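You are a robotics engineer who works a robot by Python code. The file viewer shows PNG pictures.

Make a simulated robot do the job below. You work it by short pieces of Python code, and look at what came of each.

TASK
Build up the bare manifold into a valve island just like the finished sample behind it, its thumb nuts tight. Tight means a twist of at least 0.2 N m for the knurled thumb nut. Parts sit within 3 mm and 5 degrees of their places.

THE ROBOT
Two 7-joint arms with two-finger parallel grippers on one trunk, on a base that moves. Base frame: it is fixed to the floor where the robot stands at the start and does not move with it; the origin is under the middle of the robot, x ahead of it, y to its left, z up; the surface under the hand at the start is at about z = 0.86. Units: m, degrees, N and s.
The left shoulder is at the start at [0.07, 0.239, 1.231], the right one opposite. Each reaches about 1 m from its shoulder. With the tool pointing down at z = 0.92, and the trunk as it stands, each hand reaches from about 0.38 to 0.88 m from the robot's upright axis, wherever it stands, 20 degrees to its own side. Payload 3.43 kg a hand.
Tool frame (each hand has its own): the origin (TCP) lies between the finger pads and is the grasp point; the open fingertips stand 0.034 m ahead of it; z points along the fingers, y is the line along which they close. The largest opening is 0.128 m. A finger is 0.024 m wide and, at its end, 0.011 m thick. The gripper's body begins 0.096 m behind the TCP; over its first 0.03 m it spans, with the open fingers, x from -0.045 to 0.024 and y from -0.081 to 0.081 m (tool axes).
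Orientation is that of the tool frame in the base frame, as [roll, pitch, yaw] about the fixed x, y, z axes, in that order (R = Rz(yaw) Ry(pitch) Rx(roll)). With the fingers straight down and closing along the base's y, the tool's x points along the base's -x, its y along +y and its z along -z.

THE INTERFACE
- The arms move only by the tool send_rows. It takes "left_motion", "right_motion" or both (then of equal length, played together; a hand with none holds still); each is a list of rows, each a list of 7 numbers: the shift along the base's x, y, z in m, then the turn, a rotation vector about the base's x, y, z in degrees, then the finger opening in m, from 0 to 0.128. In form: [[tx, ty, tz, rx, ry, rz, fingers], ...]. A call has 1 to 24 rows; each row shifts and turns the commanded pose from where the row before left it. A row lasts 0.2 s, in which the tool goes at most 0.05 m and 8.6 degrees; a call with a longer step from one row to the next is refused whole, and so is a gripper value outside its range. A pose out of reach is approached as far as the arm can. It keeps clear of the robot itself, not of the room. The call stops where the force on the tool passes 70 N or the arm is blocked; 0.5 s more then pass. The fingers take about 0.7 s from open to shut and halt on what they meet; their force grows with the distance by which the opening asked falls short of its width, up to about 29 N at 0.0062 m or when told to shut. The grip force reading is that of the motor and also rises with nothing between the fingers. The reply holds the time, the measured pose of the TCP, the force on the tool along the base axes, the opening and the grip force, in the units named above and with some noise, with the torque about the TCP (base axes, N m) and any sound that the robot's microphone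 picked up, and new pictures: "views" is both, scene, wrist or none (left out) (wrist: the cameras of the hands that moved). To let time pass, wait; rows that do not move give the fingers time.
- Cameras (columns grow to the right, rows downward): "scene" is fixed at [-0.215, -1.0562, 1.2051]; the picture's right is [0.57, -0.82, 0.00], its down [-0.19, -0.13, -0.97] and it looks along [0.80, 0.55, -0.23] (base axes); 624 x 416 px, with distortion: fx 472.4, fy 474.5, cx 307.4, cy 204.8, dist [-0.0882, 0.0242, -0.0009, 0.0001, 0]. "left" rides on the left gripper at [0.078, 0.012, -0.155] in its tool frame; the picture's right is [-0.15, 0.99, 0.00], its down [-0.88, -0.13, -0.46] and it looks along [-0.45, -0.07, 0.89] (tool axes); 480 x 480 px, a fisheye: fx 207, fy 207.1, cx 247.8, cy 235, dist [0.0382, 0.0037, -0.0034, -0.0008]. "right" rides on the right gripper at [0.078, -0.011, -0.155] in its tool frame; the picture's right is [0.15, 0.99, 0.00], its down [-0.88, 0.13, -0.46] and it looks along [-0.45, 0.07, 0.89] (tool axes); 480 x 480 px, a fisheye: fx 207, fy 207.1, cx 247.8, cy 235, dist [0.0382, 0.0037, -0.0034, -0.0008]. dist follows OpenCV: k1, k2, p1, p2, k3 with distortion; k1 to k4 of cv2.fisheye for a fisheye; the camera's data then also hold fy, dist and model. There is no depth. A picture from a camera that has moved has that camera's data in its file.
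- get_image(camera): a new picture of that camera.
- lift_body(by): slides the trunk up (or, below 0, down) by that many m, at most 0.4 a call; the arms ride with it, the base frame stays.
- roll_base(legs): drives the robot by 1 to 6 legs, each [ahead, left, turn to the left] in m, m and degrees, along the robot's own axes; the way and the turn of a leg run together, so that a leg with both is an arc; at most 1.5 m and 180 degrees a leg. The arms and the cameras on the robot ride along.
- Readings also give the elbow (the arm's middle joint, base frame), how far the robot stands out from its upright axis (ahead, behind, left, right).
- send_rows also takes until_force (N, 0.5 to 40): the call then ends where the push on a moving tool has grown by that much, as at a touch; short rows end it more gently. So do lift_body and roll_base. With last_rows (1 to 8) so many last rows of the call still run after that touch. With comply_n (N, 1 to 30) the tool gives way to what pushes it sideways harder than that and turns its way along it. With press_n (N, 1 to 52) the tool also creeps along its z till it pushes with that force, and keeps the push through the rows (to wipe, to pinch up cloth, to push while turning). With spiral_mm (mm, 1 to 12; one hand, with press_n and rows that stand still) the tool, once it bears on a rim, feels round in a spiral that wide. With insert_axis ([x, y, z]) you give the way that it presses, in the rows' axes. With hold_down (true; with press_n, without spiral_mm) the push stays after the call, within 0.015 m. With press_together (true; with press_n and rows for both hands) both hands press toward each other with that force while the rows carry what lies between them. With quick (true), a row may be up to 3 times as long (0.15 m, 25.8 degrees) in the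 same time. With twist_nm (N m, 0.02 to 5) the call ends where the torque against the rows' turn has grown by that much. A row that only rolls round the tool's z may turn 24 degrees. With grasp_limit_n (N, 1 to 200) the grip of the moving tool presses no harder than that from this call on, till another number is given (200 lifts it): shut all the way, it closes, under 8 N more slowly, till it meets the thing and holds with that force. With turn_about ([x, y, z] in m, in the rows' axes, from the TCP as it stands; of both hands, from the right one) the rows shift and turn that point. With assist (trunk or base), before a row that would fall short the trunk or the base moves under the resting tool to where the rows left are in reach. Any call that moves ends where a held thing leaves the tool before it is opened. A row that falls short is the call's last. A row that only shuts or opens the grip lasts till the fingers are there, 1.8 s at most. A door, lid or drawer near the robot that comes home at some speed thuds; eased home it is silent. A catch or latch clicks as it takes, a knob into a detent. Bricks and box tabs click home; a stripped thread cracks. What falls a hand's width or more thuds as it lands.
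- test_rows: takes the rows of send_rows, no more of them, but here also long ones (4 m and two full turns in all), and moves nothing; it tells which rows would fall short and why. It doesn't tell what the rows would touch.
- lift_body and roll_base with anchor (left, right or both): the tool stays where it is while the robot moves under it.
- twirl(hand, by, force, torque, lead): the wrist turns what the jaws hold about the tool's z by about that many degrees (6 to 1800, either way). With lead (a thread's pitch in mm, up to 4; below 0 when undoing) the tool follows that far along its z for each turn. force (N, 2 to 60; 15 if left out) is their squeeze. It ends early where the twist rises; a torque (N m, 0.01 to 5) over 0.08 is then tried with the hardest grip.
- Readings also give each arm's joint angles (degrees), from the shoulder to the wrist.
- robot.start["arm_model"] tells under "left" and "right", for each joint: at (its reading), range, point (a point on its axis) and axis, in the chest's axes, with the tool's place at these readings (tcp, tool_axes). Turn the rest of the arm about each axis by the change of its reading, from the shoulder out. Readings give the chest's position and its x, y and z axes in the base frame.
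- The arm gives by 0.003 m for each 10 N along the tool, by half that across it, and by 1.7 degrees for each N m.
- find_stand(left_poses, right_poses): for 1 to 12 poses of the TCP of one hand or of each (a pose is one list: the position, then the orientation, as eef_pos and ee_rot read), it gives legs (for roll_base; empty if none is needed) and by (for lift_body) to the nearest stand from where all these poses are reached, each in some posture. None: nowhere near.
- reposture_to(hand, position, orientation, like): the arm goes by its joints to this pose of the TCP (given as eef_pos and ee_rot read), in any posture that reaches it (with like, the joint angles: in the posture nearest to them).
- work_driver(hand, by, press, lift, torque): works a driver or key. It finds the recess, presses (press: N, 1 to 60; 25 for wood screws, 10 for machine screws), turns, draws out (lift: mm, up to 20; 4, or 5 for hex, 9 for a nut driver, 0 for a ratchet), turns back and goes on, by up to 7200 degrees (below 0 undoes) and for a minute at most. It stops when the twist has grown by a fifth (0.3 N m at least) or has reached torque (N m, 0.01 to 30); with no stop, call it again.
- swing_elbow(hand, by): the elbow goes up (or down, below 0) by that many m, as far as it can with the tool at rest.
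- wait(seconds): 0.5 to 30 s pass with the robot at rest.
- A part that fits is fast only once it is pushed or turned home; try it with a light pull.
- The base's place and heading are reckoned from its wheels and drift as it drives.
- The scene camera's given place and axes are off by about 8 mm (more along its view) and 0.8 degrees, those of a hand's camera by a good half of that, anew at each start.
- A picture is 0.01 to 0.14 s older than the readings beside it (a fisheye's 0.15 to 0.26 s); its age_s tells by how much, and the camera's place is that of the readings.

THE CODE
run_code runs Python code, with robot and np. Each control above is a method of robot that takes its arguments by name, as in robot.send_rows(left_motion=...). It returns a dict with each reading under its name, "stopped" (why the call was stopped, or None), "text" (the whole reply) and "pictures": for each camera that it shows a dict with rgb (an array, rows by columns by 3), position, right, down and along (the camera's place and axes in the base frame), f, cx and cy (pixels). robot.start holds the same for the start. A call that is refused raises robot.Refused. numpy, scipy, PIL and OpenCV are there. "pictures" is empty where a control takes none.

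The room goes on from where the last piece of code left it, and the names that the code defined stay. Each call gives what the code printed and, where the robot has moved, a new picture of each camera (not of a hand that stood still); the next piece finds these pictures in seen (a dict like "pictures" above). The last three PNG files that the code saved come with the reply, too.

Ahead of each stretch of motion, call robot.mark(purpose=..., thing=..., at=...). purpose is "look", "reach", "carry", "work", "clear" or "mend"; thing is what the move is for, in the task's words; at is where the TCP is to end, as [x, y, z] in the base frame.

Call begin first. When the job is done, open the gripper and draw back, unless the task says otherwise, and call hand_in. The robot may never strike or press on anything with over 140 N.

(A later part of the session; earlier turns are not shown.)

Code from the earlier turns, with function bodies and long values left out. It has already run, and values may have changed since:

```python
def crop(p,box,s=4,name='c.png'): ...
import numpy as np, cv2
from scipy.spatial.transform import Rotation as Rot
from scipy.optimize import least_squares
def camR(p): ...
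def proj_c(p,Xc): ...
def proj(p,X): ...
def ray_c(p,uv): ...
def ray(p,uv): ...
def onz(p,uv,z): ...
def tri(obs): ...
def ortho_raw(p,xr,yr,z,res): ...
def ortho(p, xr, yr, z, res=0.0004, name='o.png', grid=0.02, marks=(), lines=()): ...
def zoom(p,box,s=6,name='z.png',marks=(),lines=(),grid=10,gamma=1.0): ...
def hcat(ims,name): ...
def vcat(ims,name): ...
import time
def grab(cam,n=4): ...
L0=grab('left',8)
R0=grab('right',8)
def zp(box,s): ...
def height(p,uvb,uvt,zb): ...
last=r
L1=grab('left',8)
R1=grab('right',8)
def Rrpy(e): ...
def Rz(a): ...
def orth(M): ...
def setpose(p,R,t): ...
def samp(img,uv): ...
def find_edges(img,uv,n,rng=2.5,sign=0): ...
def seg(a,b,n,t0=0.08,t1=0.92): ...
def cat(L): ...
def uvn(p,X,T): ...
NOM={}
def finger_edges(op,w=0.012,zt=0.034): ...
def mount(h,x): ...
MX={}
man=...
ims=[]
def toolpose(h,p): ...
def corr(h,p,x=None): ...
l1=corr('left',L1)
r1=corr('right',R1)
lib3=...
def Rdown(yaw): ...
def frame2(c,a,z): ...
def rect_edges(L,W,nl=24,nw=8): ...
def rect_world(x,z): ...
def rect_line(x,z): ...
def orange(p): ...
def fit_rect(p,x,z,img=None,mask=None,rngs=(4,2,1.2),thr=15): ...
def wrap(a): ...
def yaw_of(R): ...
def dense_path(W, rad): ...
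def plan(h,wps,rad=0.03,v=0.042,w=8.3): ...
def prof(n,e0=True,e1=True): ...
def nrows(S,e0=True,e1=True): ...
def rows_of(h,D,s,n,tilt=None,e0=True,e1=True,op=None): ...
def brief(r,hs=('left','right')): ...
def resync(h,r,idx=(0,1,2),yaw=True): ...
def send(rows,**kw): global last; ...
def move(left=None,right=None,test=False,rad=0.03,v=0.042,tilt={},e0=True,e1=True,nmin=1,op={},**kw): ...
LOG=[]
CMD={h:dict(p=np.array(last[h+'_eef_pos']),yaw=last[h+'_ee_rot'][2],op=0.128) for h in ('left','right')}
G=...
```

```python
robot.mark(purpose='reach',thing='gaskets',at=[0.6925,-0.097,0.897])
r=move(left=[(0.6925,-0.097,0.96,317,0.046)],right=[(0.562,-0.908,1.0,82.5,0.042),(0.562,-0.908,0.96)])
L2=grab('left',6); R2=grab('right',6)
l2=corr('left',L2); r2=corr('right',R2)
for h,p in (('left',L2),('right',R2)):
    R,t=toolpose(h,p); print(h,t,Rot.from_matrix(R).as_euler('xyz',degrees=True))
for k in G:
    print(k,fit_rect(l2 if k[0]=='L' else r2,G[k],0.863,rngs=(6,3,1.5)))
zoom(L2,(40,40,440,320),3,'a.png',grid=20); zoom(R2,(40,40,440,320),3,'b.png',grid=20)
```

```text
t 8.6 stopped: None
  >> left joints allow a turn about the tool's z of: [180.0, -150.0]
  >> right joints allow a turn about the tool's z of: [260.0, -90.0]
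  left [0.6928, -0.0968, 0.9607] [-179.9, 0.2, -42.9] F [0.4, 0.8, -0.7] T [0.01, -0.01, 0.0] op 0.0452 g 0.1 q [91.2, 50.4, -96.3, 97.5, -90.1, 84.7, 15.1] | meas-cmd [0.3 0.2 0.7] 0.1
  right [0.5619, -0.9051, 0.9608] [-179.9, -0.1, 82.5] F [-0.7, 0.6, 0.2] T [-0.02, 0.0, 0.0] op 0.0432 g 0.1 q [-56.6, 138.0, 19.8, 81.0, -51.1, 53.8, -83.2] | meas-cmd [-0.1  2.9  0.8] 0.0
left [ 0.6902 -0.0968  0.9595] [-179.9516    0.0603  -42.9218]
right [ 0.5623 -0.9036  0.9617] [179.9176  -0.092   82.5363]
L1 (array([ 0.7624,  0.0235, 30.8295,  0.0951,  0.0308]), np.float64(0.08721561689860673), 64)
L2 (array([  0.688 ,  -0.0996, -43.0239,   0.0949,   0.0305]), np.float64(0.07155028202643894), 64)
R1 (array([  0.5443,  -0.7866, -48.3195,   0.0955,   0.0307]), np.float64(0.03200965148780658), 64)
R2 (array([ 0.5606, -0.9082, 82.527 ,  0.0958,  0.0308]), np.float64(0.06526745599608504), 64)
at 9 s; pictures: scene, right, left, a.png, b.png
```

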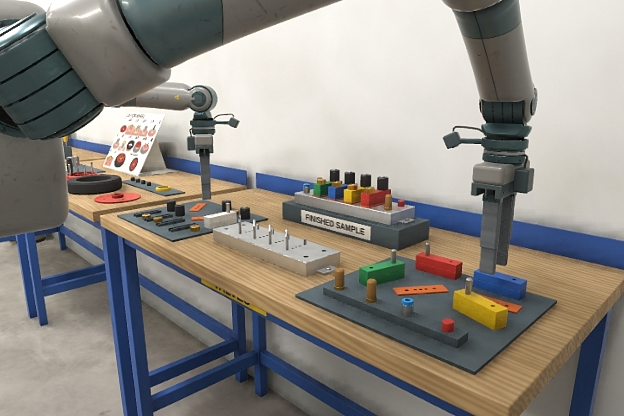

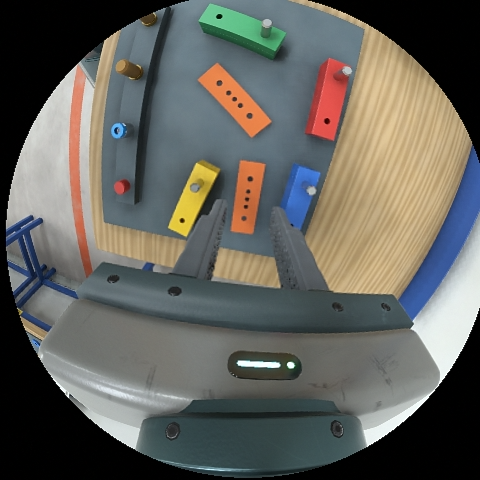

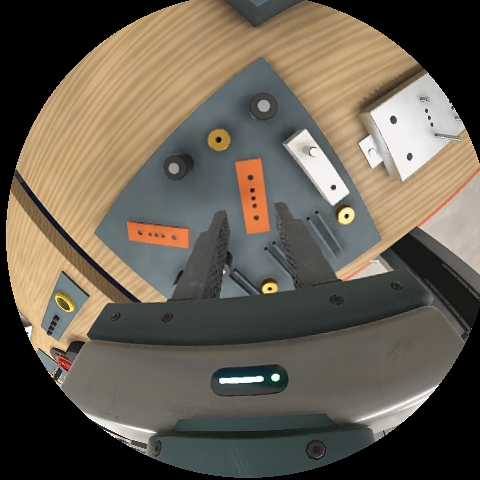

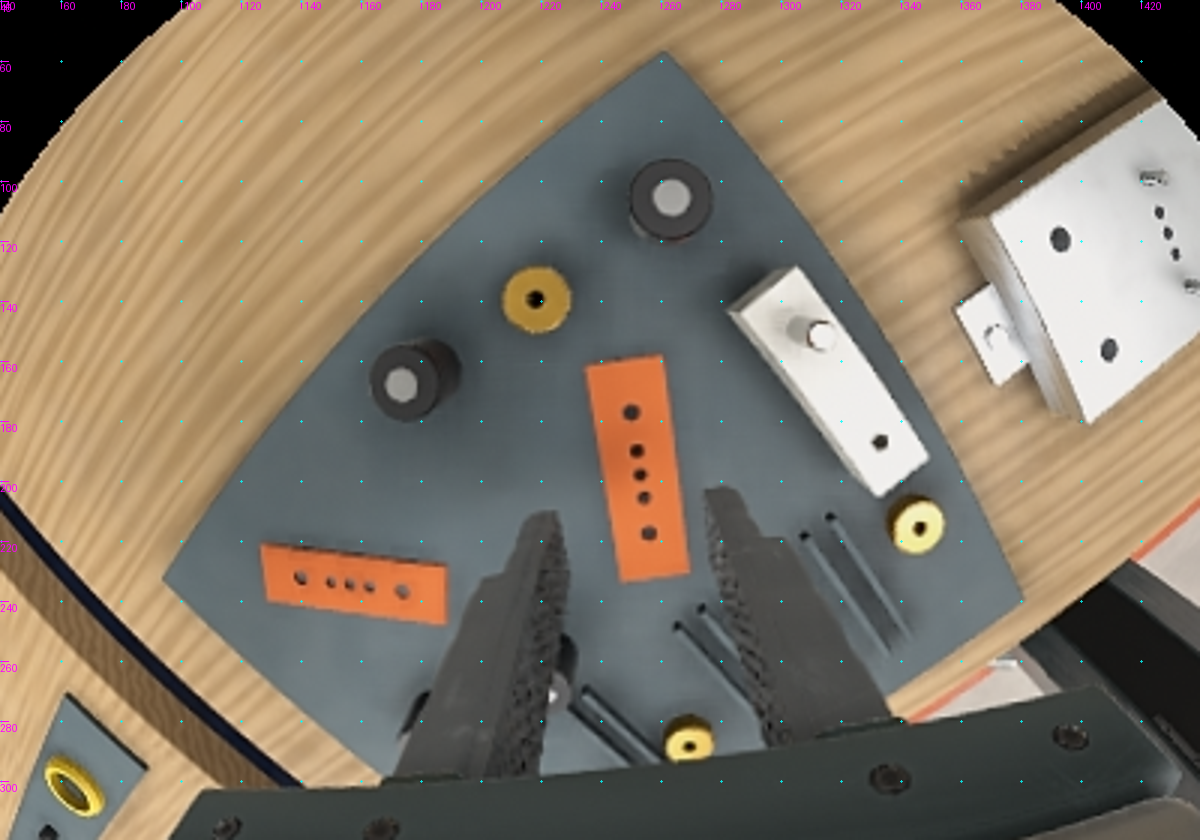

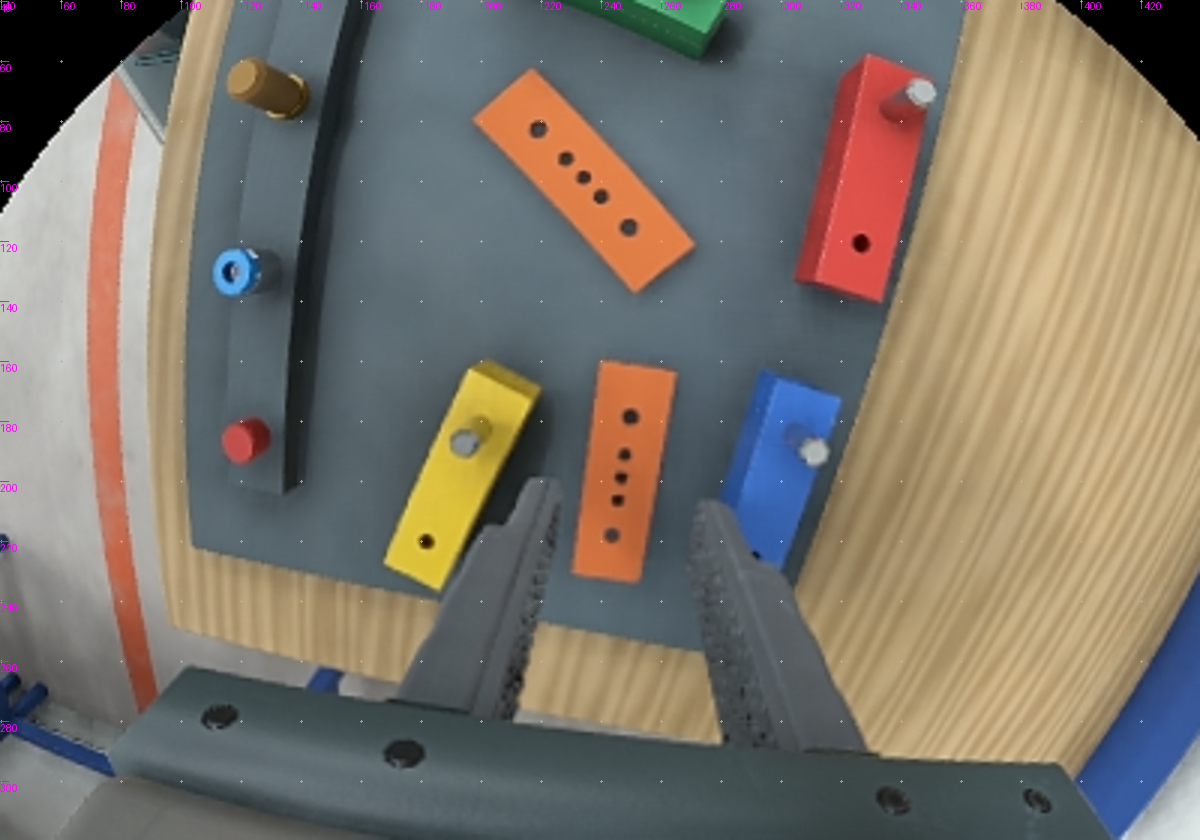

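```python
print(r['text'])
for h,p in (('left',L2),('right',R2)):
    print(h,p['position'],p['possd'],seen[h]['position'],p['along'],seen[h]['along'],seen[h]['age_s'])
_=move(right=[(0.564,-0.499,0.99,-11.4)],test=True)
_=move(right=[(0.596,-0.338,0.99,-11.4)],test=True)
_=move(left=[(0.596,-0.338,0.99,348.6)],test=True)
_=move(left=[(0.539,-0.494,0.96,348.6)],test=True)
```

```text
t: 8.6
left_eef_pos: [0.6928, -0.0968, 0.9607]
left_ee_rot: [-179.9, 0.2, -42.9]
left_wrist_force: [0.4, 0.8, -0.7]
left_ft_torque: [0.01, -0.01, 0.0]
left_opening: 0.0452
left_grasp_force: 0.1
left_joint angles: [91.2, 50.4, -96.3, 97.5, -90.1, 84.7, 15.1]
left_elbow: [0.481, 0.1737, 1.2279]
right_eef_pos: [0.5619, -0.9051, 0.9608]
right_ee_rot: [-179.9, -0.1, 82.5]
right_wrist_force: [-0.7, 0.6, 0.2]
right_ft_torque: [-0.02, 0.0, 0.0]
right_opening: 0.0432
right_grasp_force: 0.1
right_joint angles: [-56.6, 138.0, 19.8, 81.0, -51.1, 53.8, -83.2]
right_elbow: [0.2724, -0.8774, 1.3826]
left joints allow a turn about the tool's z of: [180.0, -150.0]
right joints allow a turn about the tool's z of: [260.0, -90.0]
trunk travel left (down, up): [-0.711, 0.229]
robot x, y, heading: [0.0163, -0.3024, -10.8]
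stands out: [0.714, 0.299, 0.625, 0.6]
chest position: [0.0223, -0.3015, 1.2291]
chest axes: [[0.9823, -0.1873, -0.0042], [0.1873, 0.9823, 0.0002], [0.0041, -0.001, 1.0]]
left [ 0.7394 -0.1582  1.1156] [0. 0. 0.] [ 0.7394 -0.1582  1.1156] [-0.2865  0.358  -0.8887] [-0.2865  0.358  -0.8887] 0.23
right [ 0.5609 -0.8263  1.1181] [0. 0. 0.] [ 0.5609 -0.8263  1.1181] [ 0.0094 -0.4539 -0.891 ] [ 0.0094 -0.4539 -0.891 ] 0.181
14 rows
right hand would fall short: row 11, 12, 13, 14 (row 11: joint 1, 2 at its end (1 is at the shoulder); short by 0.033 m and 8.0 degrees; another posture of the arm reaches the last pose; with assist the robot looks for a place from which the rows are in reach)
16 rows
right hand would fall short: row 8, 9, 10, 11, 12, 13, 14, 15, 16 (row 8: joint 1, 2 at its end (1 is at the shoulder); short by 0.005 m and 1.0 degrees; another posture of the arm reaches the last pose; with assist the robot looks for a place from which the rows are in reach)
8 rows
every row is in reach
12 rows
every row is in reach
at 9 s; pictures: scene
```

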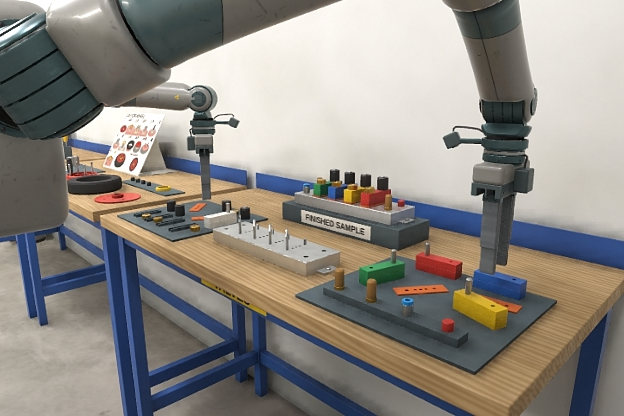

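```python
lib4=r'''
BODY={'left':[(0,330),(86,330),(100,299),(150,297),(200,296),(250,291),(300,284),(350,275),(410,260),(440,290),(480,290),(480,480),(0,480)],
'right':[(0,285),(66,285),(80,260),(98,255),(150,268),(200,276),(250,283),(300,288),(350,290),(402,290),(415,325),(480,325),(480,480),(0,480)]}
def selfmask(h,p,op,fingers=True):
    m=np.zeros((480,480),np.uint8); cv2.fillPoly(m,[np.array(BODY[h],np.int32)],1)
    if fingers:
        q=setpose(p,*mount(h,MX[h]))
        for s in (-1,1):
            for th,z0,z1 in ((0.011,-0.014,0.034),(0.018,-0.075,-0.012)):
                X=np.array([[x,s*(op/2+t),z] for x in (-.012,.012) for t in (0,th) for z in np.linspace(z0,z1,4)])
                cv2.fillConvexPoly(m,cv2.convexHull(np.round(proj(q,X)).astype(np.int32)),1)
    m=cv2.dilate(m,np.ones((5,5),np.uint8))
    yy,xx=np.mgrid[:480,:480]; m[np.hypot(xx-247.8,yy-235)>232]=1; m[:3]=1
    def f(uv):
        u=np.round(uv[...,0]).astype(int); v=np.round(uv[...,1]).astype(int)
        ok=(u>=0)&(u<480)&(v>=0)&(v<480)
        return ok&(m[np.clip(v,0,479),np.clip(u,0,479)]==0)
    return f
def blob(p,X,r,dark=True,img=None,it=3):
    # centre of a round spot of radius r on the level plane through X
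    X=np.array(X,float); g=p['rgb'].mean(2) if img is None else img
    pix=np.linalg.norm(X-p['position'])/p['f']
    Rw=r+1.3*pix; a=np.linspace(-Rw*1.25,Rw*1.25,41); A,B=np.meshgrid(a,a,indexing='ij'); D=np.hypot(A,B)
    for i in range(it):
        v=samp(g,proj(p,X+np.stack([A,B,0*A],-1)))[...,0]*(1 if dark else -1)
        bg=np.median(v[(D>Rw)&(D<1.25*Rw)]); lo=np.percentile(v[D<Rw],5); c=bg-lo
        if c<8: return X,0,0
        w=np.clip(((bg-v)/c-0.2)/0.5,0,1)*(D<Rw*1.1)
        X=X+np.array([(w*A).sum(),(w*B).sum(),0])/w.sum()
    return X,c,np.sqrt(w.sum()*(a[1]-a[0])**2/np.pi)
def box_sil(x,zt,zb,cam,nl=24,nw=8,only_top=False):
    # returns unit-rect points (a,b,top?) and tangents for the outline edges
    c=Rz(-x[2])@(cam-np.array([x[0],x[1],0]))
    X,T=rect_edges(1,1,nl,nw)
    hid=np.where(np.abs(T[:,0])>0.5,np.sign(X[:,1])*c[1]<x[4]/2,np.sign(X[:,0])*c[0]<x[3]/2)
    X[:,2]=hid
    if only_top: X,T=X[hid],T[hid]
    return X,T@Rz(x[2]).T
def box_pts(x,zt,zb,U):
    a=np.radians(x[2]); c,s=np.cos(a),np.sin(a); u=U[:,0]*x[3]; v=U[:,1]*x[4]
    return np.stack([x[0]+c*u-s*v,x[1]+s*u+c*v,zb+(zt-zb)*U[:,2]],1)
def man_pts(m):
    # m: cx,cy,ang,z,pitch,du,portu,portv
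    L=[[j*m[5],(1.5-i)*m[4],0] for i in range(4) for j in (-1,0,1)]+[[a*m[6],b*m[7],0] for b in (1,-1) for a in (-1,1)]
    return frame2(m[:2],m[2],m[3])(L)
'''
open('lib4.py','w').write(lib4); exec(lib4)
VIEWS=[dict(h='left',p=L0,op=.128,pre=1,rd=robot.start),dict(h='right',p=R0,op=.128,pre=1,rd=robot.start),
dict(h='left',p=L1,op=.128,pre=0,rd={'left_eef_pos':[0.6524,-0.4418,1.1544]}),dict(h='right',p=R1,op=.128,pre=0,rd={'right_eef_pos':[0.3448,-0.8043,1.2216]}),
dict(h='left',p=L2,op=.0452,pre=0,rd=r),dict(h='right',p=R2,op=.0432,pre=0,rd=r)]
OBJ=dict(man=np.array([0.580,-0.4185,-11.4,0.888,0.055,0.010,0.026,0.140]),
 matL=np.array([0.680,-0.0455,-11.4]),matR=np.array([0.524,-0.7985,-11.4]),mat=np.array([0.30,0.34,0.861]),gas=np.array([0.0955,0.0307,0.002]),
 **{k:np.array(v[:3],float) for k,v in dict(L1=[0.765,0.025,30.8],L2=[0.691,-0.098,-43],R1=[0.545,-0.7872,-48.3],R2=[0.5615,-0.908,82.5]).items()},
 pre=np.array([-0.0015,0.005,0.0]),fing=np.array([0.0]))
def viewcam(v,mx=None,d=None,pre=None):
    R,t=v.setdefault('T',toolpose(v['h'],v['p']))
    d=v.setdefault('d',np.zeros(6)) if d is None else d
    R=Rot.from_rotvec(d[:3]).as_matrix()@R; t=t+d[3:]
    if v['pre']:
        q=OBJ['pre'] if pre is None else pre; Q=Rz(q[2]); c=np.array([0.6,-0.2,0]); R=Q@R; t=Q@(t-c)+c+[q[0],q[1],0]
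    Rm,tm=mount(v['h'],MX[v['h']] if mx is None else mx)
    q=setpose(v['p'],R@Rm,t+R@tm); q['tool']=(R,t); return q
def overlay(v,name=None,s=2):
    p=viewcam(v); Ls=[rect_line(np.r_[OBJ[k],OBJ['mat'][:2]],OBJ['mat'][2]) for k in ('matL','matR')]
    Ls+=[rect_line(np.r_[OBJ[k],OBJ['gas'][:2]],OBJ['mat'][2]+0.002) for k in G]
    return zoom(p,(0,0,480,320),s,name,lines=Ls,marks=man_pts(OBJ['man'])[12:],grid=0)
vcat([hcat([overlay(VIEWS[2*i]),overlay(VIEWS[2*i+1])],None) for i in (1,2)],'a.png')
```

```text
at 9 s; pictures: a.png
```

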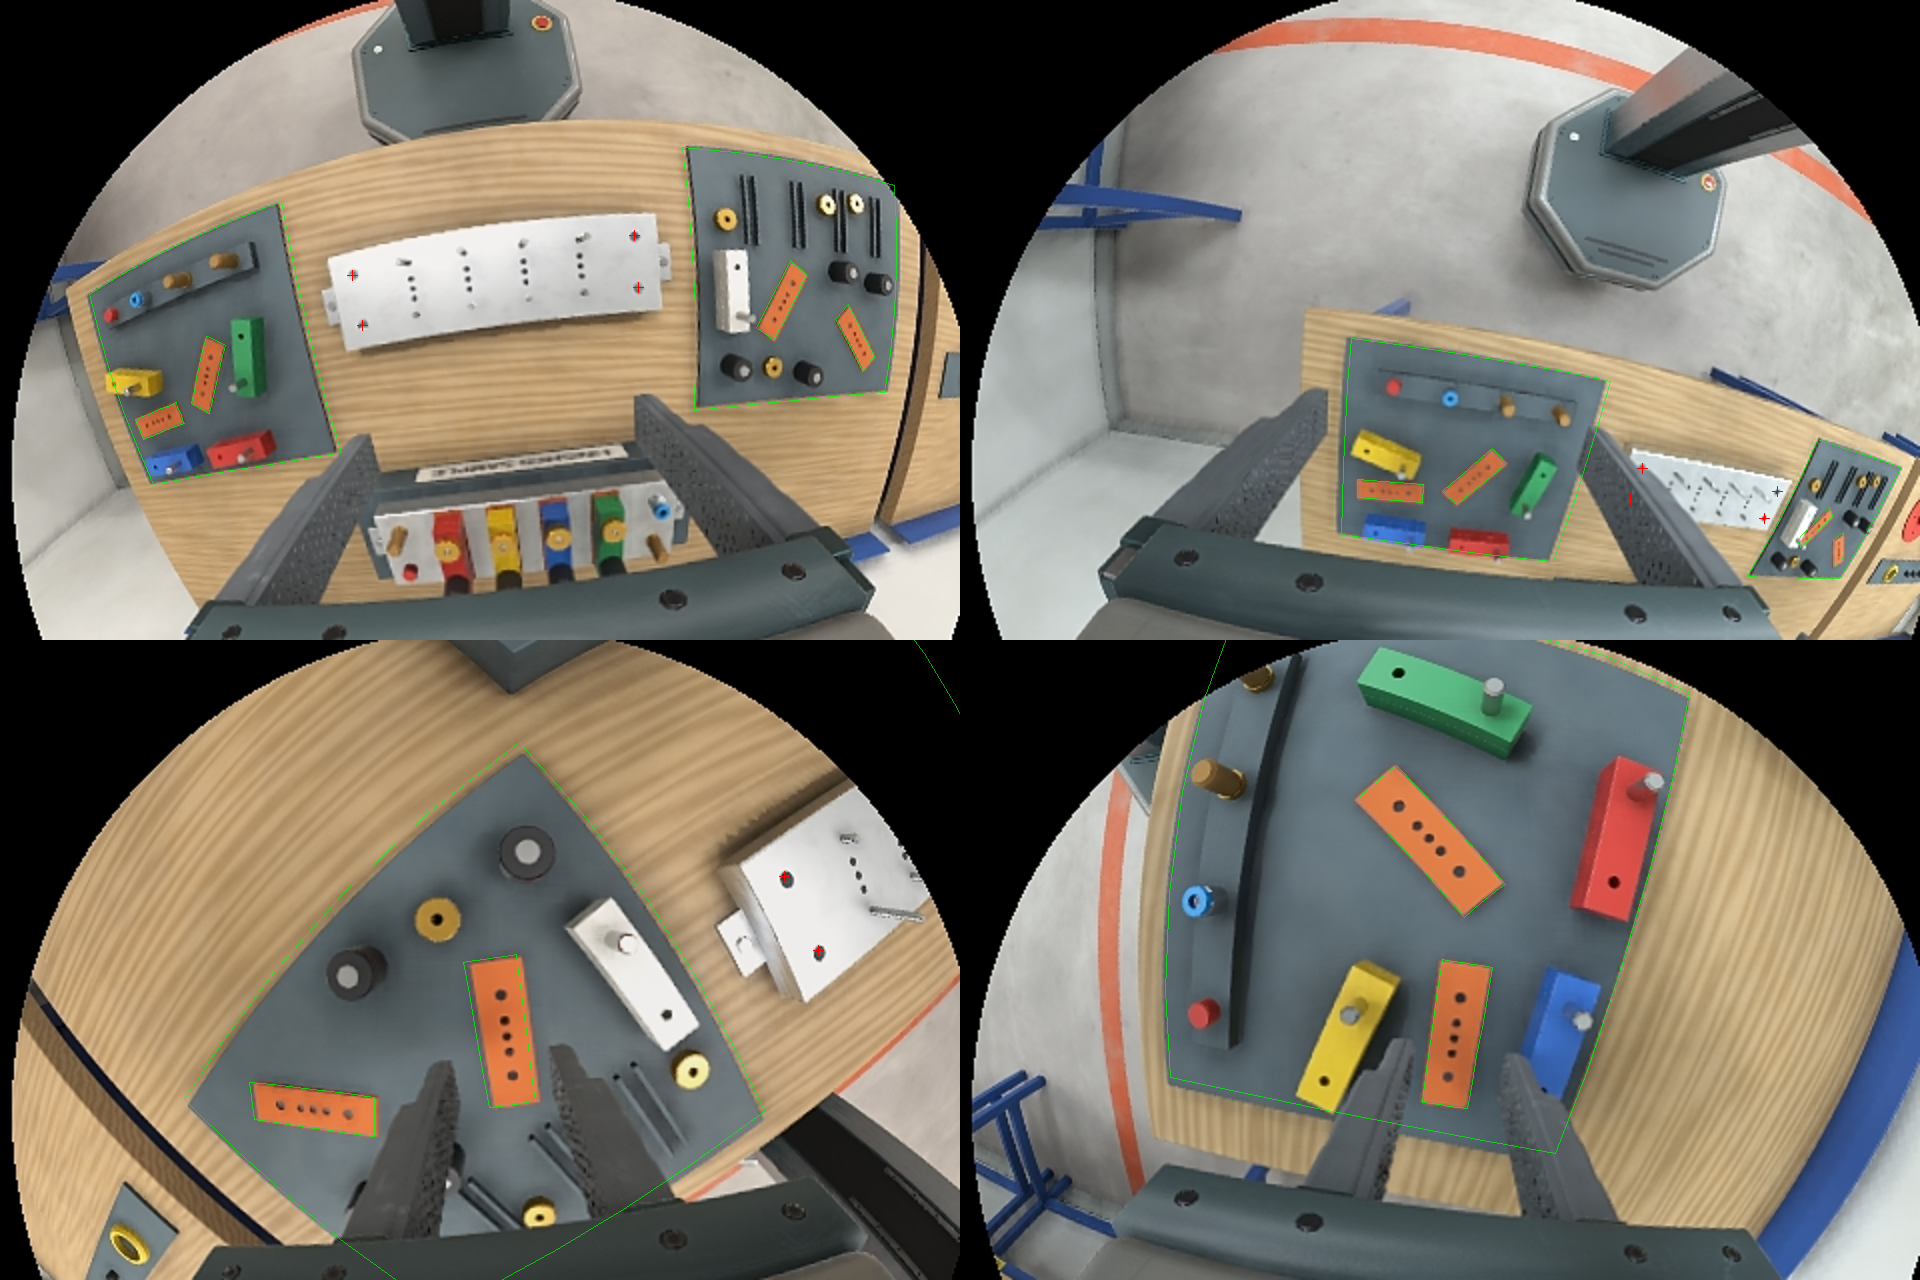

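```python
lib5=r'''
def gray(p): return (p['rgb']@np.array([.3,.59,.11])).astype(np.float32)
def collect(v,rng):
    p=viewcam(v); h=v['h']; mk0=selfmask(h,p,v['op']); O=[]; g=gray(p); og=orange(p)
    ex=v.get('ex'); mk=mk0 if ex is None else (lambda uv: mk0(uv)&ex(uv))
    zt=OBJ['mat'][2]
    for k in ('matL','matR'):
        x=np.r_[OBJ[k],OBJ['mat'][:2]]; U,T=box_sil(x,zt,zt-0.003,p['position'],24,24,True)
        uv,n=uvn(p,box_pts(x,zt,zt-.003,U),T); e,pk=find_edges(g,uv,n,rng)
        a=samp(p['rgb'],e+2.5*n); b=samp(p['rgb'],e-2.5*n)
        wood=lambda c:(c[:,0]>c[:,2]+25)&(c[:,2]>0.42*c[:,0])&(c[:,1]>0.7*c[:,0]); mat=lambda c:(c[:,2]>c[:,0])&(c[:,2]<c[:,0]+40)&(c[:,1]>55)
        ok=mk(e)&(pk>10)&((wood(a)&mat(b))|(wood(b)&mat(a)))
        if ok.sum()>3: O.append(('mat',k,U[ok],e[ok],n[ok]))
    for k in v.get('gas',[]):
        x=np.r_[OBJ[k],OBJ['gas'][:2]]; U,T=box_sil(x,zt+.002,zt,p['position'],12,5)
        if np.linalg.norm(p['position'][:2]-x[:2])>0.6: continue
        uv,n=uvn(p,box_pts(x,zt+.002,zt,U),T); e,pk=find_edges(og,uv,n,rng)
        ok=mk(e)&(pk>20)
        if ok.sum()>8: O.append(('gas',k,U[ok],e[ok],n[ok]))
    X=man_pts(OBJ['man']); I=[];E=[]
    for i in v.get('holes',range(16)):
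        if not mk(proj(p,X[i]+np.array([[0,0,0],[.005,0,0],[-.005,0,0],[0,.005,0],[0,-.005,0]]))).all(): continue
        r0=0.0024 if i<12 else 0.0046
        B,c,rr=blob(p,X[i],r0)
        if c>30 and np.linalg.norm(B-X[i])<0.001*(rng+1): I.append(i); E.append(proj(p,B))
    if I: O.append(('man',None,np.array(I),np.array(E),None))
    if v.get('fing',True):
        q=setpose(p,*mount(h,MX[h])); X,T=finger_edges(v['op']+OBJ['fing'][0]+v.setdefault('dop',0))
        uv,n=uvn(q,X,T); e,pk=find_edges(g,uv,n,min(rng,2.5)); ok=(pk>14)&selfmask(h,p,0,False)(e)
        if ok.sum()>5: O.append(('fing',None,finger_edges(v['op'])[0][ok],e[ok],n[ok]))
    v['O']=O
def vres(v,P,mx,d):
    p=viewcam(v,mx,d[:6],P['pre']); R=[]; zt=P['mat'][2]
    for t,k,U,e,n in v['O']:
        if t=='mat': R.append((((proj(p,box_pts(np.r_[P[k],P['mat'][:2]],zt,zt-.003,U))-e)*n).sum(1)+P['bias'][0])/0.25)
        elif t=='gas': R.append((((proj(p,box_pts(np.r_[P[k],P['gas'][:2]],zt+P['gas'][2],zt,U))-e)*n).sum(1)+P['bias'][1])/0.25)
        elif t=='man': R.append((proj(p,man_pts(P['man'])[U])-e).ravel()/0.2)
        elif t=='fing':
            X=U.copy(); X[:,1]+=np.sign(X[:,1])*(P['fing'][0]+d[6])/2
            R.append(((proj(setpose(p,*mount(v['h'],mx)),X)-e)*n).sum(1)/FSIG)
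    return R
FSIG=0.8
def rob(r): return np.sign(r)*np.sqrt(2.25*np.log1p(r*r/2.25))
def ba(views,iters=6,sig_t=0.001,sig_r=0.06,verbose=True):
    keys=list(OBJ); sl={}; x=[]; o=0
    for k in keys: sl[k]=slice(o,o+len(OBJ[k])); o+=len(OBJ[k]); x+=list(OBJ[k])
    for h in ('left','right'): sl[h]=slice(o,o+6); o+=6; x+=list(MX[h])
    ng=o
    for v in views: x+=list(v['d'])+[v.get('dop',0)]
    x=np.array(x); N=len(x)
    mu=x.copy(); sg=np.full(N,1.0)
    for h in ('left','right'): mu[sl[h]]=0; sg[sl[h]]=[np.radians(.5)]*3+[.005]*3
    mu[sl['gas'].start+2]=0.002; sg[sl['gas'].start+2]=0.001; mu[sl['fing']]=0; sg[sl['fing']]=0.002; mu[sl['bias']]=0; sg[sl['bias']]=0.3
    mu[ng:]=0; sg[ng:]=np.tile([np.radians(sig_r)]*3+[sig_t]*3+[0.0004],len(views))
    def f(x,i):
        v=views[i]; return np.concatenate(vres(v,{k:x[sl[k]] for k in keys},x[sl[v['h']]],x[ng+7*i:ng+7*i+7]))
    for it in range(iters):
        H=np.diag(1/sg**2); b=(x-mu)/sg**2
        for i,v in enumerate(views):
            r=f(x,i); idx=[j for j in range(ng) if j<sl['left'].start or sl[v['h']].start<=j<sl[v['h']].stop]+list(range(ng+7*i,ng+7*i+7)); J=np.zeros((len(r),len(idx)))
            for a,j in enumerate(idx):
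                y=x.copy(); y[j]+=1e-6; J[:,a]=(f(y,i)-r)/1e-6
            w=1/(1+(r/(1.5 if it>1 else 6))**2); H[np.ix_(idx,idx)]+=J.T@(J*w[:,None]); b[idx]+=J.T@(w*r)
        x=x-np.linalg.solve(H,b)
    sd=np.sqrt(np.diag(np.linalg.inv(H)))
    for k in keys: OBJ[k]=x[sl[k]].copy()
    for h in ('left','right'): MX[h]=x[sl[h]].copy()
    for i,v in enumerate(views): v['d']=x[ng+7*i:ng+7*i+6].copy(); v['dop']=x[ng+7*i+6]
    if verbose:
        for k in keys: print(k,OBJ[k],'+-',sd[sl[k]])
        for h in ('left','right'): print(h,np.degrees(MX[h][:3]).round(2),(MX[h][3:]*1000).round(2),'+-',np.degrees(sd[sl[h]][:3]).round(2),(sd[sl[h]][3:]*1000).round(2))
        for i,v in enumerate(views): vinfo(v,i)
def vinfo(v,i=''):
    R=vres(v,OBJ,MX[v['h']],np.r_[v['d'],v.get('dop',0)]); t=viewcam(v)['tool'][1]
    print(i,v['h'][0],'d',np.degrees(v['d'][:3]).round(2),(v['d'][3:]*1000).round(1),'vs read',((t-v['rd'][v['h']+'_eef_pos'])*1000).round(1),'vs cmd',((t-v['cmd'])*1000).round(1) if 'cmd' in v else '',' '.join('%s:%d/%.2f'%(o[1] or o[0],len(r),np.median(np.abs(r))) for o,r in zip(v['O'],R)))
'''
open('lib5.py','w').write(lib5); exec(lib5)
OBJ['bias']=np.zeros(2)
for v in VIEWS: v['gas']=list(G)
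VIEWS[4]['d']=np.array([0,0,0,0.003,0.0015,0]); VIEWS[4]['cmd']=CMD['left']['p'].copy(); VIEWS[5]['cmd']=CMD['right']['p'].copy()
t0=time.time()
for rng in (3,1.5):
    for v in VIEWS: collect(v,rng)
    ba(VIEWS,verbose=rng<2)
print(time.time()-t0)
```

```text
man [  0.5792  -0.4188 -11.6032   0.8887   0.0549   0.01     0.0261   0.1398] +- [0.0005 0.0006 0.0745 0.001  0.0001 0.0001 0.0001 0.0002]
matL [  0.6773  -0.0413 -11.6484] +- [0.0008 0.0009 0.069 ]
matR [  0.5204  -0.8051 -11.686 ] +- [0.0006 0.0006 0.0717]
mat [0.2999 0.3395 0.8659] +- [0.0006 0.0007 0.001 ]
gas [0.0943 0.0303 0.0019] +- [0.0002 0.0001 0.0002]
L1 [ 0.7644  0.0227 30.8994] +- [0.0008 0.001  0.154 ]
L2 [  0.6905  -0.1001 -42.9486] +- [0.0007 0.0008 0.1274]
R1 [  0.5435  -0.7868 -48.313 ] +- [0.0006 0.0006 0.1229]
R2 [ 0.5598 -0.907  82.5958] +- [0.0007 0.0007 0.1307]
pre [-0.0009  0.0017  0.2638] +- [0.001  0.001  0.0554]
fing [0.0012] +- [0.0004]
bias [0.3964 0.0071] +- [0.0695 0.0356]
left [-0.09  0.49  0.21] [-4.01 -3.67  5.18] +- [0.04 0.06 0.06] [0.38 0.18 0.75]
right [-0.08  0.1   0.04] [-4.66 -0.3   1.49] +- [0.04 0.06 0.06] [0.37 0.18 0.76]
0 l d [-0.08  0.06 -0.01] [-0.9  0.3 -0.4] vs read [-3.   1.5 -0.5] vs cmd  matL:86/0.65 matR:5/0.42 L1:34/0.31 L2:34/0.13 man:32/0.31 fing:88/0.16
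1 r d [-0.06 -0.01 -0.02] [ 0.9 -0.3  1.1] vs read [0.4 0.5 0.7] vs cmd  matL:11/0.28 matR:23/0.49 R1:34/0.22 R2:34/0.24 man:30/0.63 fing:96/0.16
2 l d [ 0.07 -0.01 -0.02] [-1.  -0.3 -0.4] vs read [-0.5  0.3 -0.3] vs cmd  matL:61/0.54 matR:51/0.35 L1:34/0.28 L2:34/0.25 R1:34/0.35 R2:34/0.13 man:32/0.27 fing:76/0.21
3 r d [ 0.07  0.   -0.01] [-0.1  0.8 -1. ] vs read [ 0.6  0.8 -0.6] vs cmd  matL:43/0.21 matR:44/0.71 R1:34/0.36 R2:34/0.42 man:18/0.51 fing:102/0.14
4 l d [0.08 0.02 0.07] [1.6 0.  0.7] vs read [-0.9  0.1 -0.5] vs cmd [-0.6  0.3  0.2] matL:62/0.36 L1:33/0.39 L2:34/0.33 man:10/0.27 fing:76/0.32
5 r d [0.01 0.04 0.03] [-0.6 -0.5  0. ] vs read [-0.2  1.   0.9] vs cmd [-0.3  3.9  1.7] matR:59/0.50 R1:34/0.19 R2:34/0.37 fing:38/0.23
2.624858856201172
at 9 s; pictures: none, as the robot has not moved
```

```python
def look(h,n=6,gas=None,**kw):
    v=dict(h=h,p=grab(h,n),op=last[h+'_opening'],pre=0,rd={k:x for k,x in last.items() if k!='pictures'},cmd=CMD[h]['p'].copy(),cyaw=CMD[h]['yaw'],gas=list(ONMAT if gas is None else gas),**kw)
    R,t=toolpose(h,v['p']); v['d']=np.r_[0,0,0,0.7*(np.array(last[h+'_eef_pos'])-t)]
    VIEWS.append(v); return v
ONMAT=list(G)
CMD['left']['p']=viewcam(VIEWS[4])['tool'][1].copy(); CMD['right']['p']=viewcam(VIEWS[5])['tool'][1].copy()
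r=move(left=[(0.6905,-0.1001,0.93),(0.6905,-0.1001,0.906)],right=[(0.5598,-0.907,0.93),(0.5598,-0.907,0.907)],v=0.025)
vl=look('left'); vr=look('right')
for rng in (3,1.5):
    for v in VIEWS[-2:]: collect(v,rng)
    ba(VIEWS,verbose=rng<2)
hcat([zoom(vl['p'],(170,140,330,290),4,None),zoom(vr['p'],(170,140,330,290),4,None)],'a.png')
```

```text
t 10.0 stopped: None
  >> left joints allow a turn about the tool's z of: [180.0, -150.0]
  >> right joints allow a turn about the tool's z of: [260.0, -90.0]
  left [0.6903, -0.1001, 0.9084] [-179.9, 0.3, -42.9] F [-0.3, 0.0, -0.9] T [0.01, 0.0, 0.01] op 0.0452 g 0.0 q [85.7, 49.5, -97.4, 96.5, -94.2, 79.8, 15.6] | meas-cmd [-0.2  0.   2.4] 0.1
  right [0.5609, -0.9101, 0.9074] [-179.9, -0.1, 82.5] F [-0.5, 0.7, 0.0] T [0.03, 0.02, 0.01] op 0.0432 g 0.1 q [-63.8, 138.1, 20.5, 78.8, -51.7, 48.6, -83.9] | meas-cmd [ 1.1 -3.1  0.4] 0.0
man [  0.5795  -0.419  -11.5939   0.8884   0.0549   0.01     0.026    0.1397] +- [0.0004 0.0005 0.0663 0.0008 0.0001 0.0001 0.0001 0.0002]
matL [  0.6775  -0.0416 -11.6711] +- [0.0006 0.0007 0.0583]
matR [  0.5207  -0.8053 -11.6879] +- [0.0005 0.0005 0.0616]
mat [0.2996 0.3392 0.8655] +- [0.0005 0.0006 0.0009]
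gas [0.0944 0.0303 0.0017] +- [0.0002 0.0001 0.0002]
L1 [ 0.7647  0.0226 30.861 ] +- [0.0007 0.0008 0.1252]
L2 [  0.6907  -0.1003 -42.9674] +- [0.0006 0.0006 0.0954]
R1 [  0.5438  -0.7869 -48.3144] +- [0.0005 0.0005 0.0921]
R2 [ 0.56   -0.9073 82.5661] +- [0.0005 0.0006 0.098 ]
pre [-0.0008  0.0016  0.2346] +- [0.001  0.0009 0.0531]
fing [0.001] +- [0.0003]
bias [ 0.3481 -0.0012] +- [0.0626 0.0279]
left [-0.09  0.48  0.18] [-4.12 -3.71  5.39] +- [0.03 0.05 0.06] [0.32 0.15 0.64]
right [-0.05  0.09  0.02] [-4.79 -0.23  1.75] +- [0.04 0.05 0.06] [0.32 0.16 0.65]
0 l d [-0.09  0.06 -0.01] [-1.   0.3 -0.6] vs read [-2.9  1.4 -0.8] vs cmd  matL:86/0.64 matR:5/0.45 L1:34/0.48 L2:34/0.16 man:32/0.32 fing:88/0.16
1 r d [-0.05 -0.01 -0.02] [ 1.  -0.3  0.9] vs read [0.5 0.5 0.5] vs cmd  matL:11/0.26 matR:23/0.47 R1:34/0.23 R2:34/0.20 man:30/0.59 fing:96/0.16
2 l d [ 0.07 -0.02 -0.05] [-0.9 -0.4 -0.7] vs read [-0.4  0.2 -0.6] vs cmd  matL:61/0.53 matR:51/0.35 L1:34/0.26 L2:34/0.25 R1:34/0.27 R2:34/0.09 man:32/0.29 fing:76/0.22
3 r d [ 0.09  0.   -0.03] [-0.1  0.7 -1.1] vs read [ 0.6  0.7 -0.6] vs cmd  matL:43/0.24 matR:44/0.74 R1:34/0.36 R2:34/0.47 man:18/0.52 fing:102/0.15
4 l d [0.06 0.04 0.02] [ 1.9 -0.3  0.4] vs read [-0.6 -0.3 -0.7] vs cmd [-0.3 -0.1 -0. ] matL:62/0.35 L1:33/0.38 L2:34/0.30 man:10/0.25 fing:76/0.30
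5 r d [0.   0.02 0.01] [-0.4 -0.5 -0.2] vs read [0.1 1.  0.7] vs cmd [-0.   3.9  1.5] matR:59/0.49 R1:34/0.18 R2:34/0.35 fing:38/0.26
6 l d [ 0.02 -0.03  0.09] [0.4 0.6 1.1] vs read [-0.2 -0.2 -0. ] vs cmd [-0.4 -0.2  2.4] matL:54/0.45 L1:34/0.63 L2:34/0.36 man:4/0.25 fing:82/0.22
7 r d [0.01 0.08 0.06] [-0.9 -0.   0.2] vs read [-0.5  1.5 -0.2] vs cmd [ 0.6 -1.6  0.2] matR:42/0.55 R1:34/0.16 R2:34/0.40 fing:51/0.30
at 10 s; pictures: scene, right, left, a.png
```

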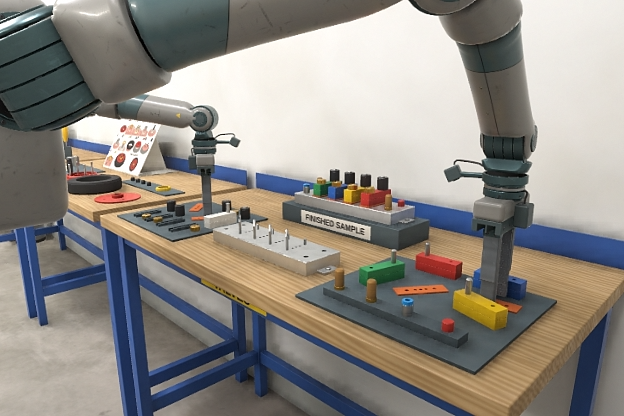

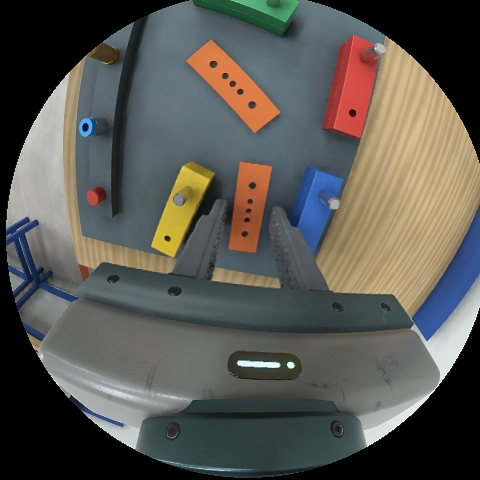

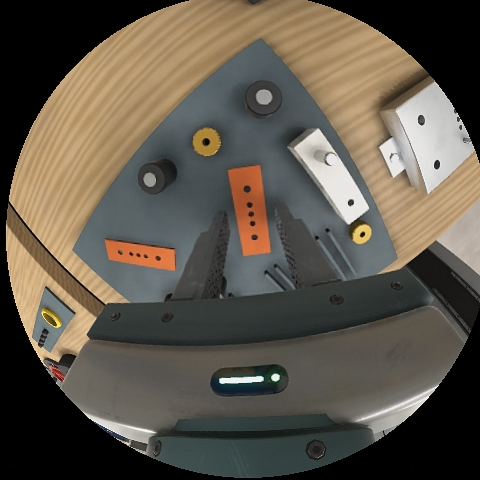

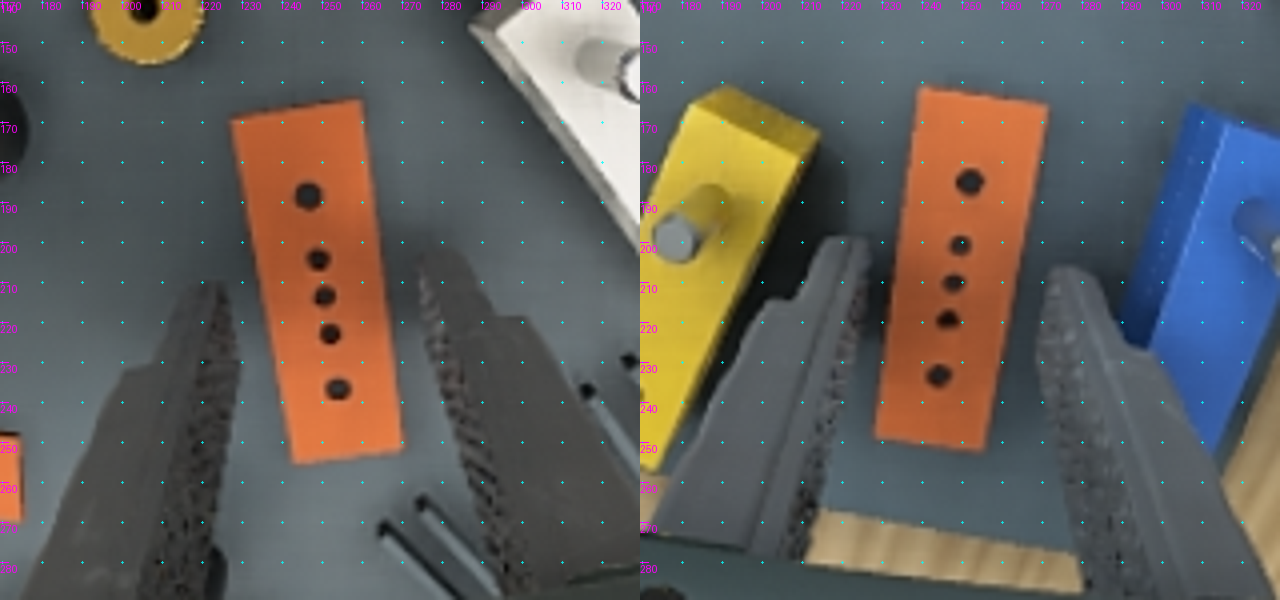

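```python
def zrows(h,steps,op=None,dxy=(0,0),nxy=1,dyaw=0):
    op=CMD[h]['op'] if op is None else op
    return {h:[[float(dxy[0]/nxy*(i<nxy)),float(dxy[1]/nxy*(i<nxy)),float(s),0,0,float(dyaw/nxy*(i<nxy)),float(op)] for i,s in enumerate(steps)]}
r=send(zrows('left',[-0.002,-0.0015]+[-0.0008]*9),until_force=2.5)
robot.mark(purpose='reach',thing='gasket',at=[0.560,-0.907,0.8995])
r=send(zrows('right',[-0.002,-0.0015]+[-0.0008]*10,dxy=(-0.0003,0.0012),nxy=2),until_force=2.5)
```

```text
t 12.3 stopped: stopped in row 9 (left hand): the force on the tool changed by as much as was asked; the commanded pose now lies on the row's line, as far along as the tool got
  >> left joints allow a turn about the tool's z of: [180.0, -160.0]
  >> stopped in row 9 (left hand): the force on the tool changed by as much as was asked; the commanded pose now lies on the row's line, as far along as the tool got
  left [0.6913, -0.0997, 0.8991] [-179.9, 0.2, -42.9] F [0.0, 0.4, -0.6] T [-0.01, -0.01, 0.01] op 0.0452 g 0.1 q [84.9, 49.2, -97.5, 96.0, -94.7, 79.1, 15.4] | meas-cmd [0.8 0.4 3.8] 0.1
t 14.6 stopped: stopped in row 9 (right hand): the force on the tool changed by as much as was asked; the commanded pose now lies on the row's line, as far along as the tool got
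  >> right joints allow a turn about the tool's z of: [260.0, -90.0]
  >> stopped in row 9 (right hand): the force on the tool changed by as much as was asked; the commanded pose now lies on the row's line, as far along as the tool got
  right [0.5599, -0.91, 0.9003] [-179.9, 0.0, 82.5] F [-0.3, -1.3, 0.9] T [0.0, 0.03, -0.07] op 0.0428 g 0.1 q [-64.6, 138.2, 20.5, 78.6, -51.8, 47.9, -83.7] | meas-cmd [ 0.4 -4.2  4.8] 0.0
at 15 s; pictures: scene, right, left
```

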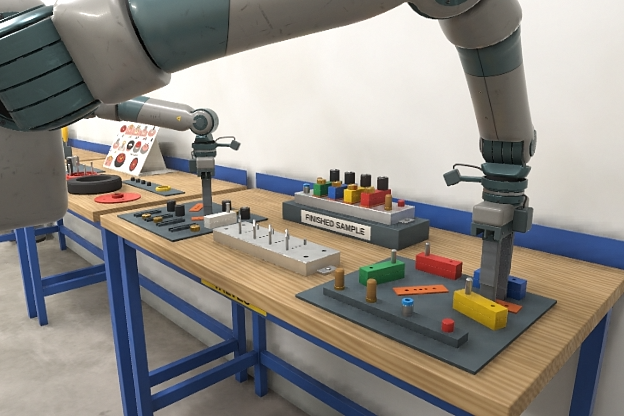

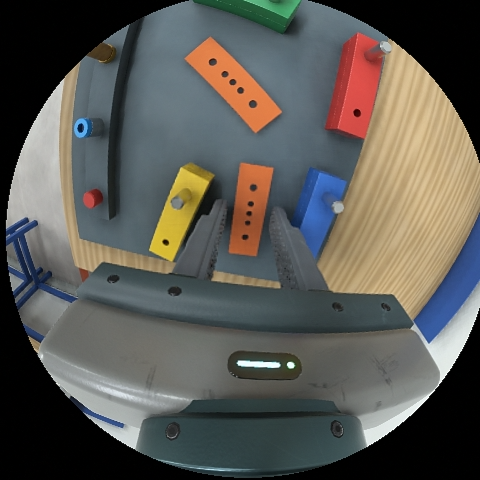

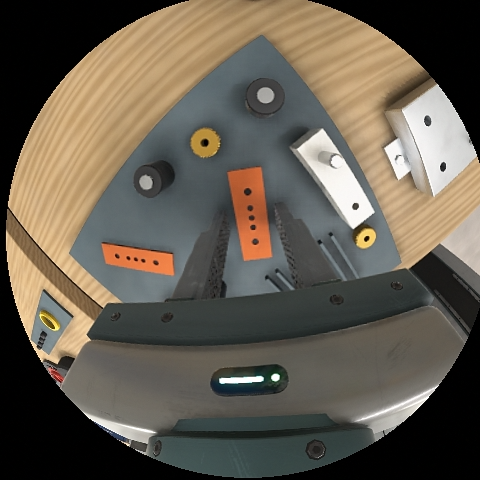

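```python
rows={**zrows('left',[-0.0002,0],op=0.0),**zrows('right',[0,0],op=0.0)}
r=send(rows,grasp_limit_n=9)
vl=look('left',gas=['L1']); vr=look('right',gas=['R1'])
hcat([zoom(vl['p'],(170,140,330,290),4,None),zoom(vr['p'],(170,140,330,290),4,None)],'a.png')
```

```text
t 16.6 stopped: None
  >> left joints allow a turn about the tool's z of: [180.0, -150.0]
  >> right joints allow a turn about the tool's z of: [260.0, -90.0]
  left [0.6912, -0.0999, 0.8991] [-180.0, 0.4, -42.8] F [-0.4, 0.4, 0.4] T [0.02, 0.02, 0.0] op 0.0296 g 7.6 q [84.9, 49.1, -97.5, 95.9, -94.6, 79.2, 15.4] | meas-cmd [-0.1 -0.2  0.2] 0.1
  right [0.5598, -0.9091, 0.9002] [-179.8, -0.1, 82.5] F [-0.5, 0.2, 0.6] T [0.01, -0.03, 0.04] op 0.0294 g 8.5 q [-64.6, 138.2, 20.5, 78.8, -51.8, 47.9, -83.7] | meas-cmd [-0.1  0.9 -0.1] 0.0
at 17 s; pictures: scene, right, left, a.png
```

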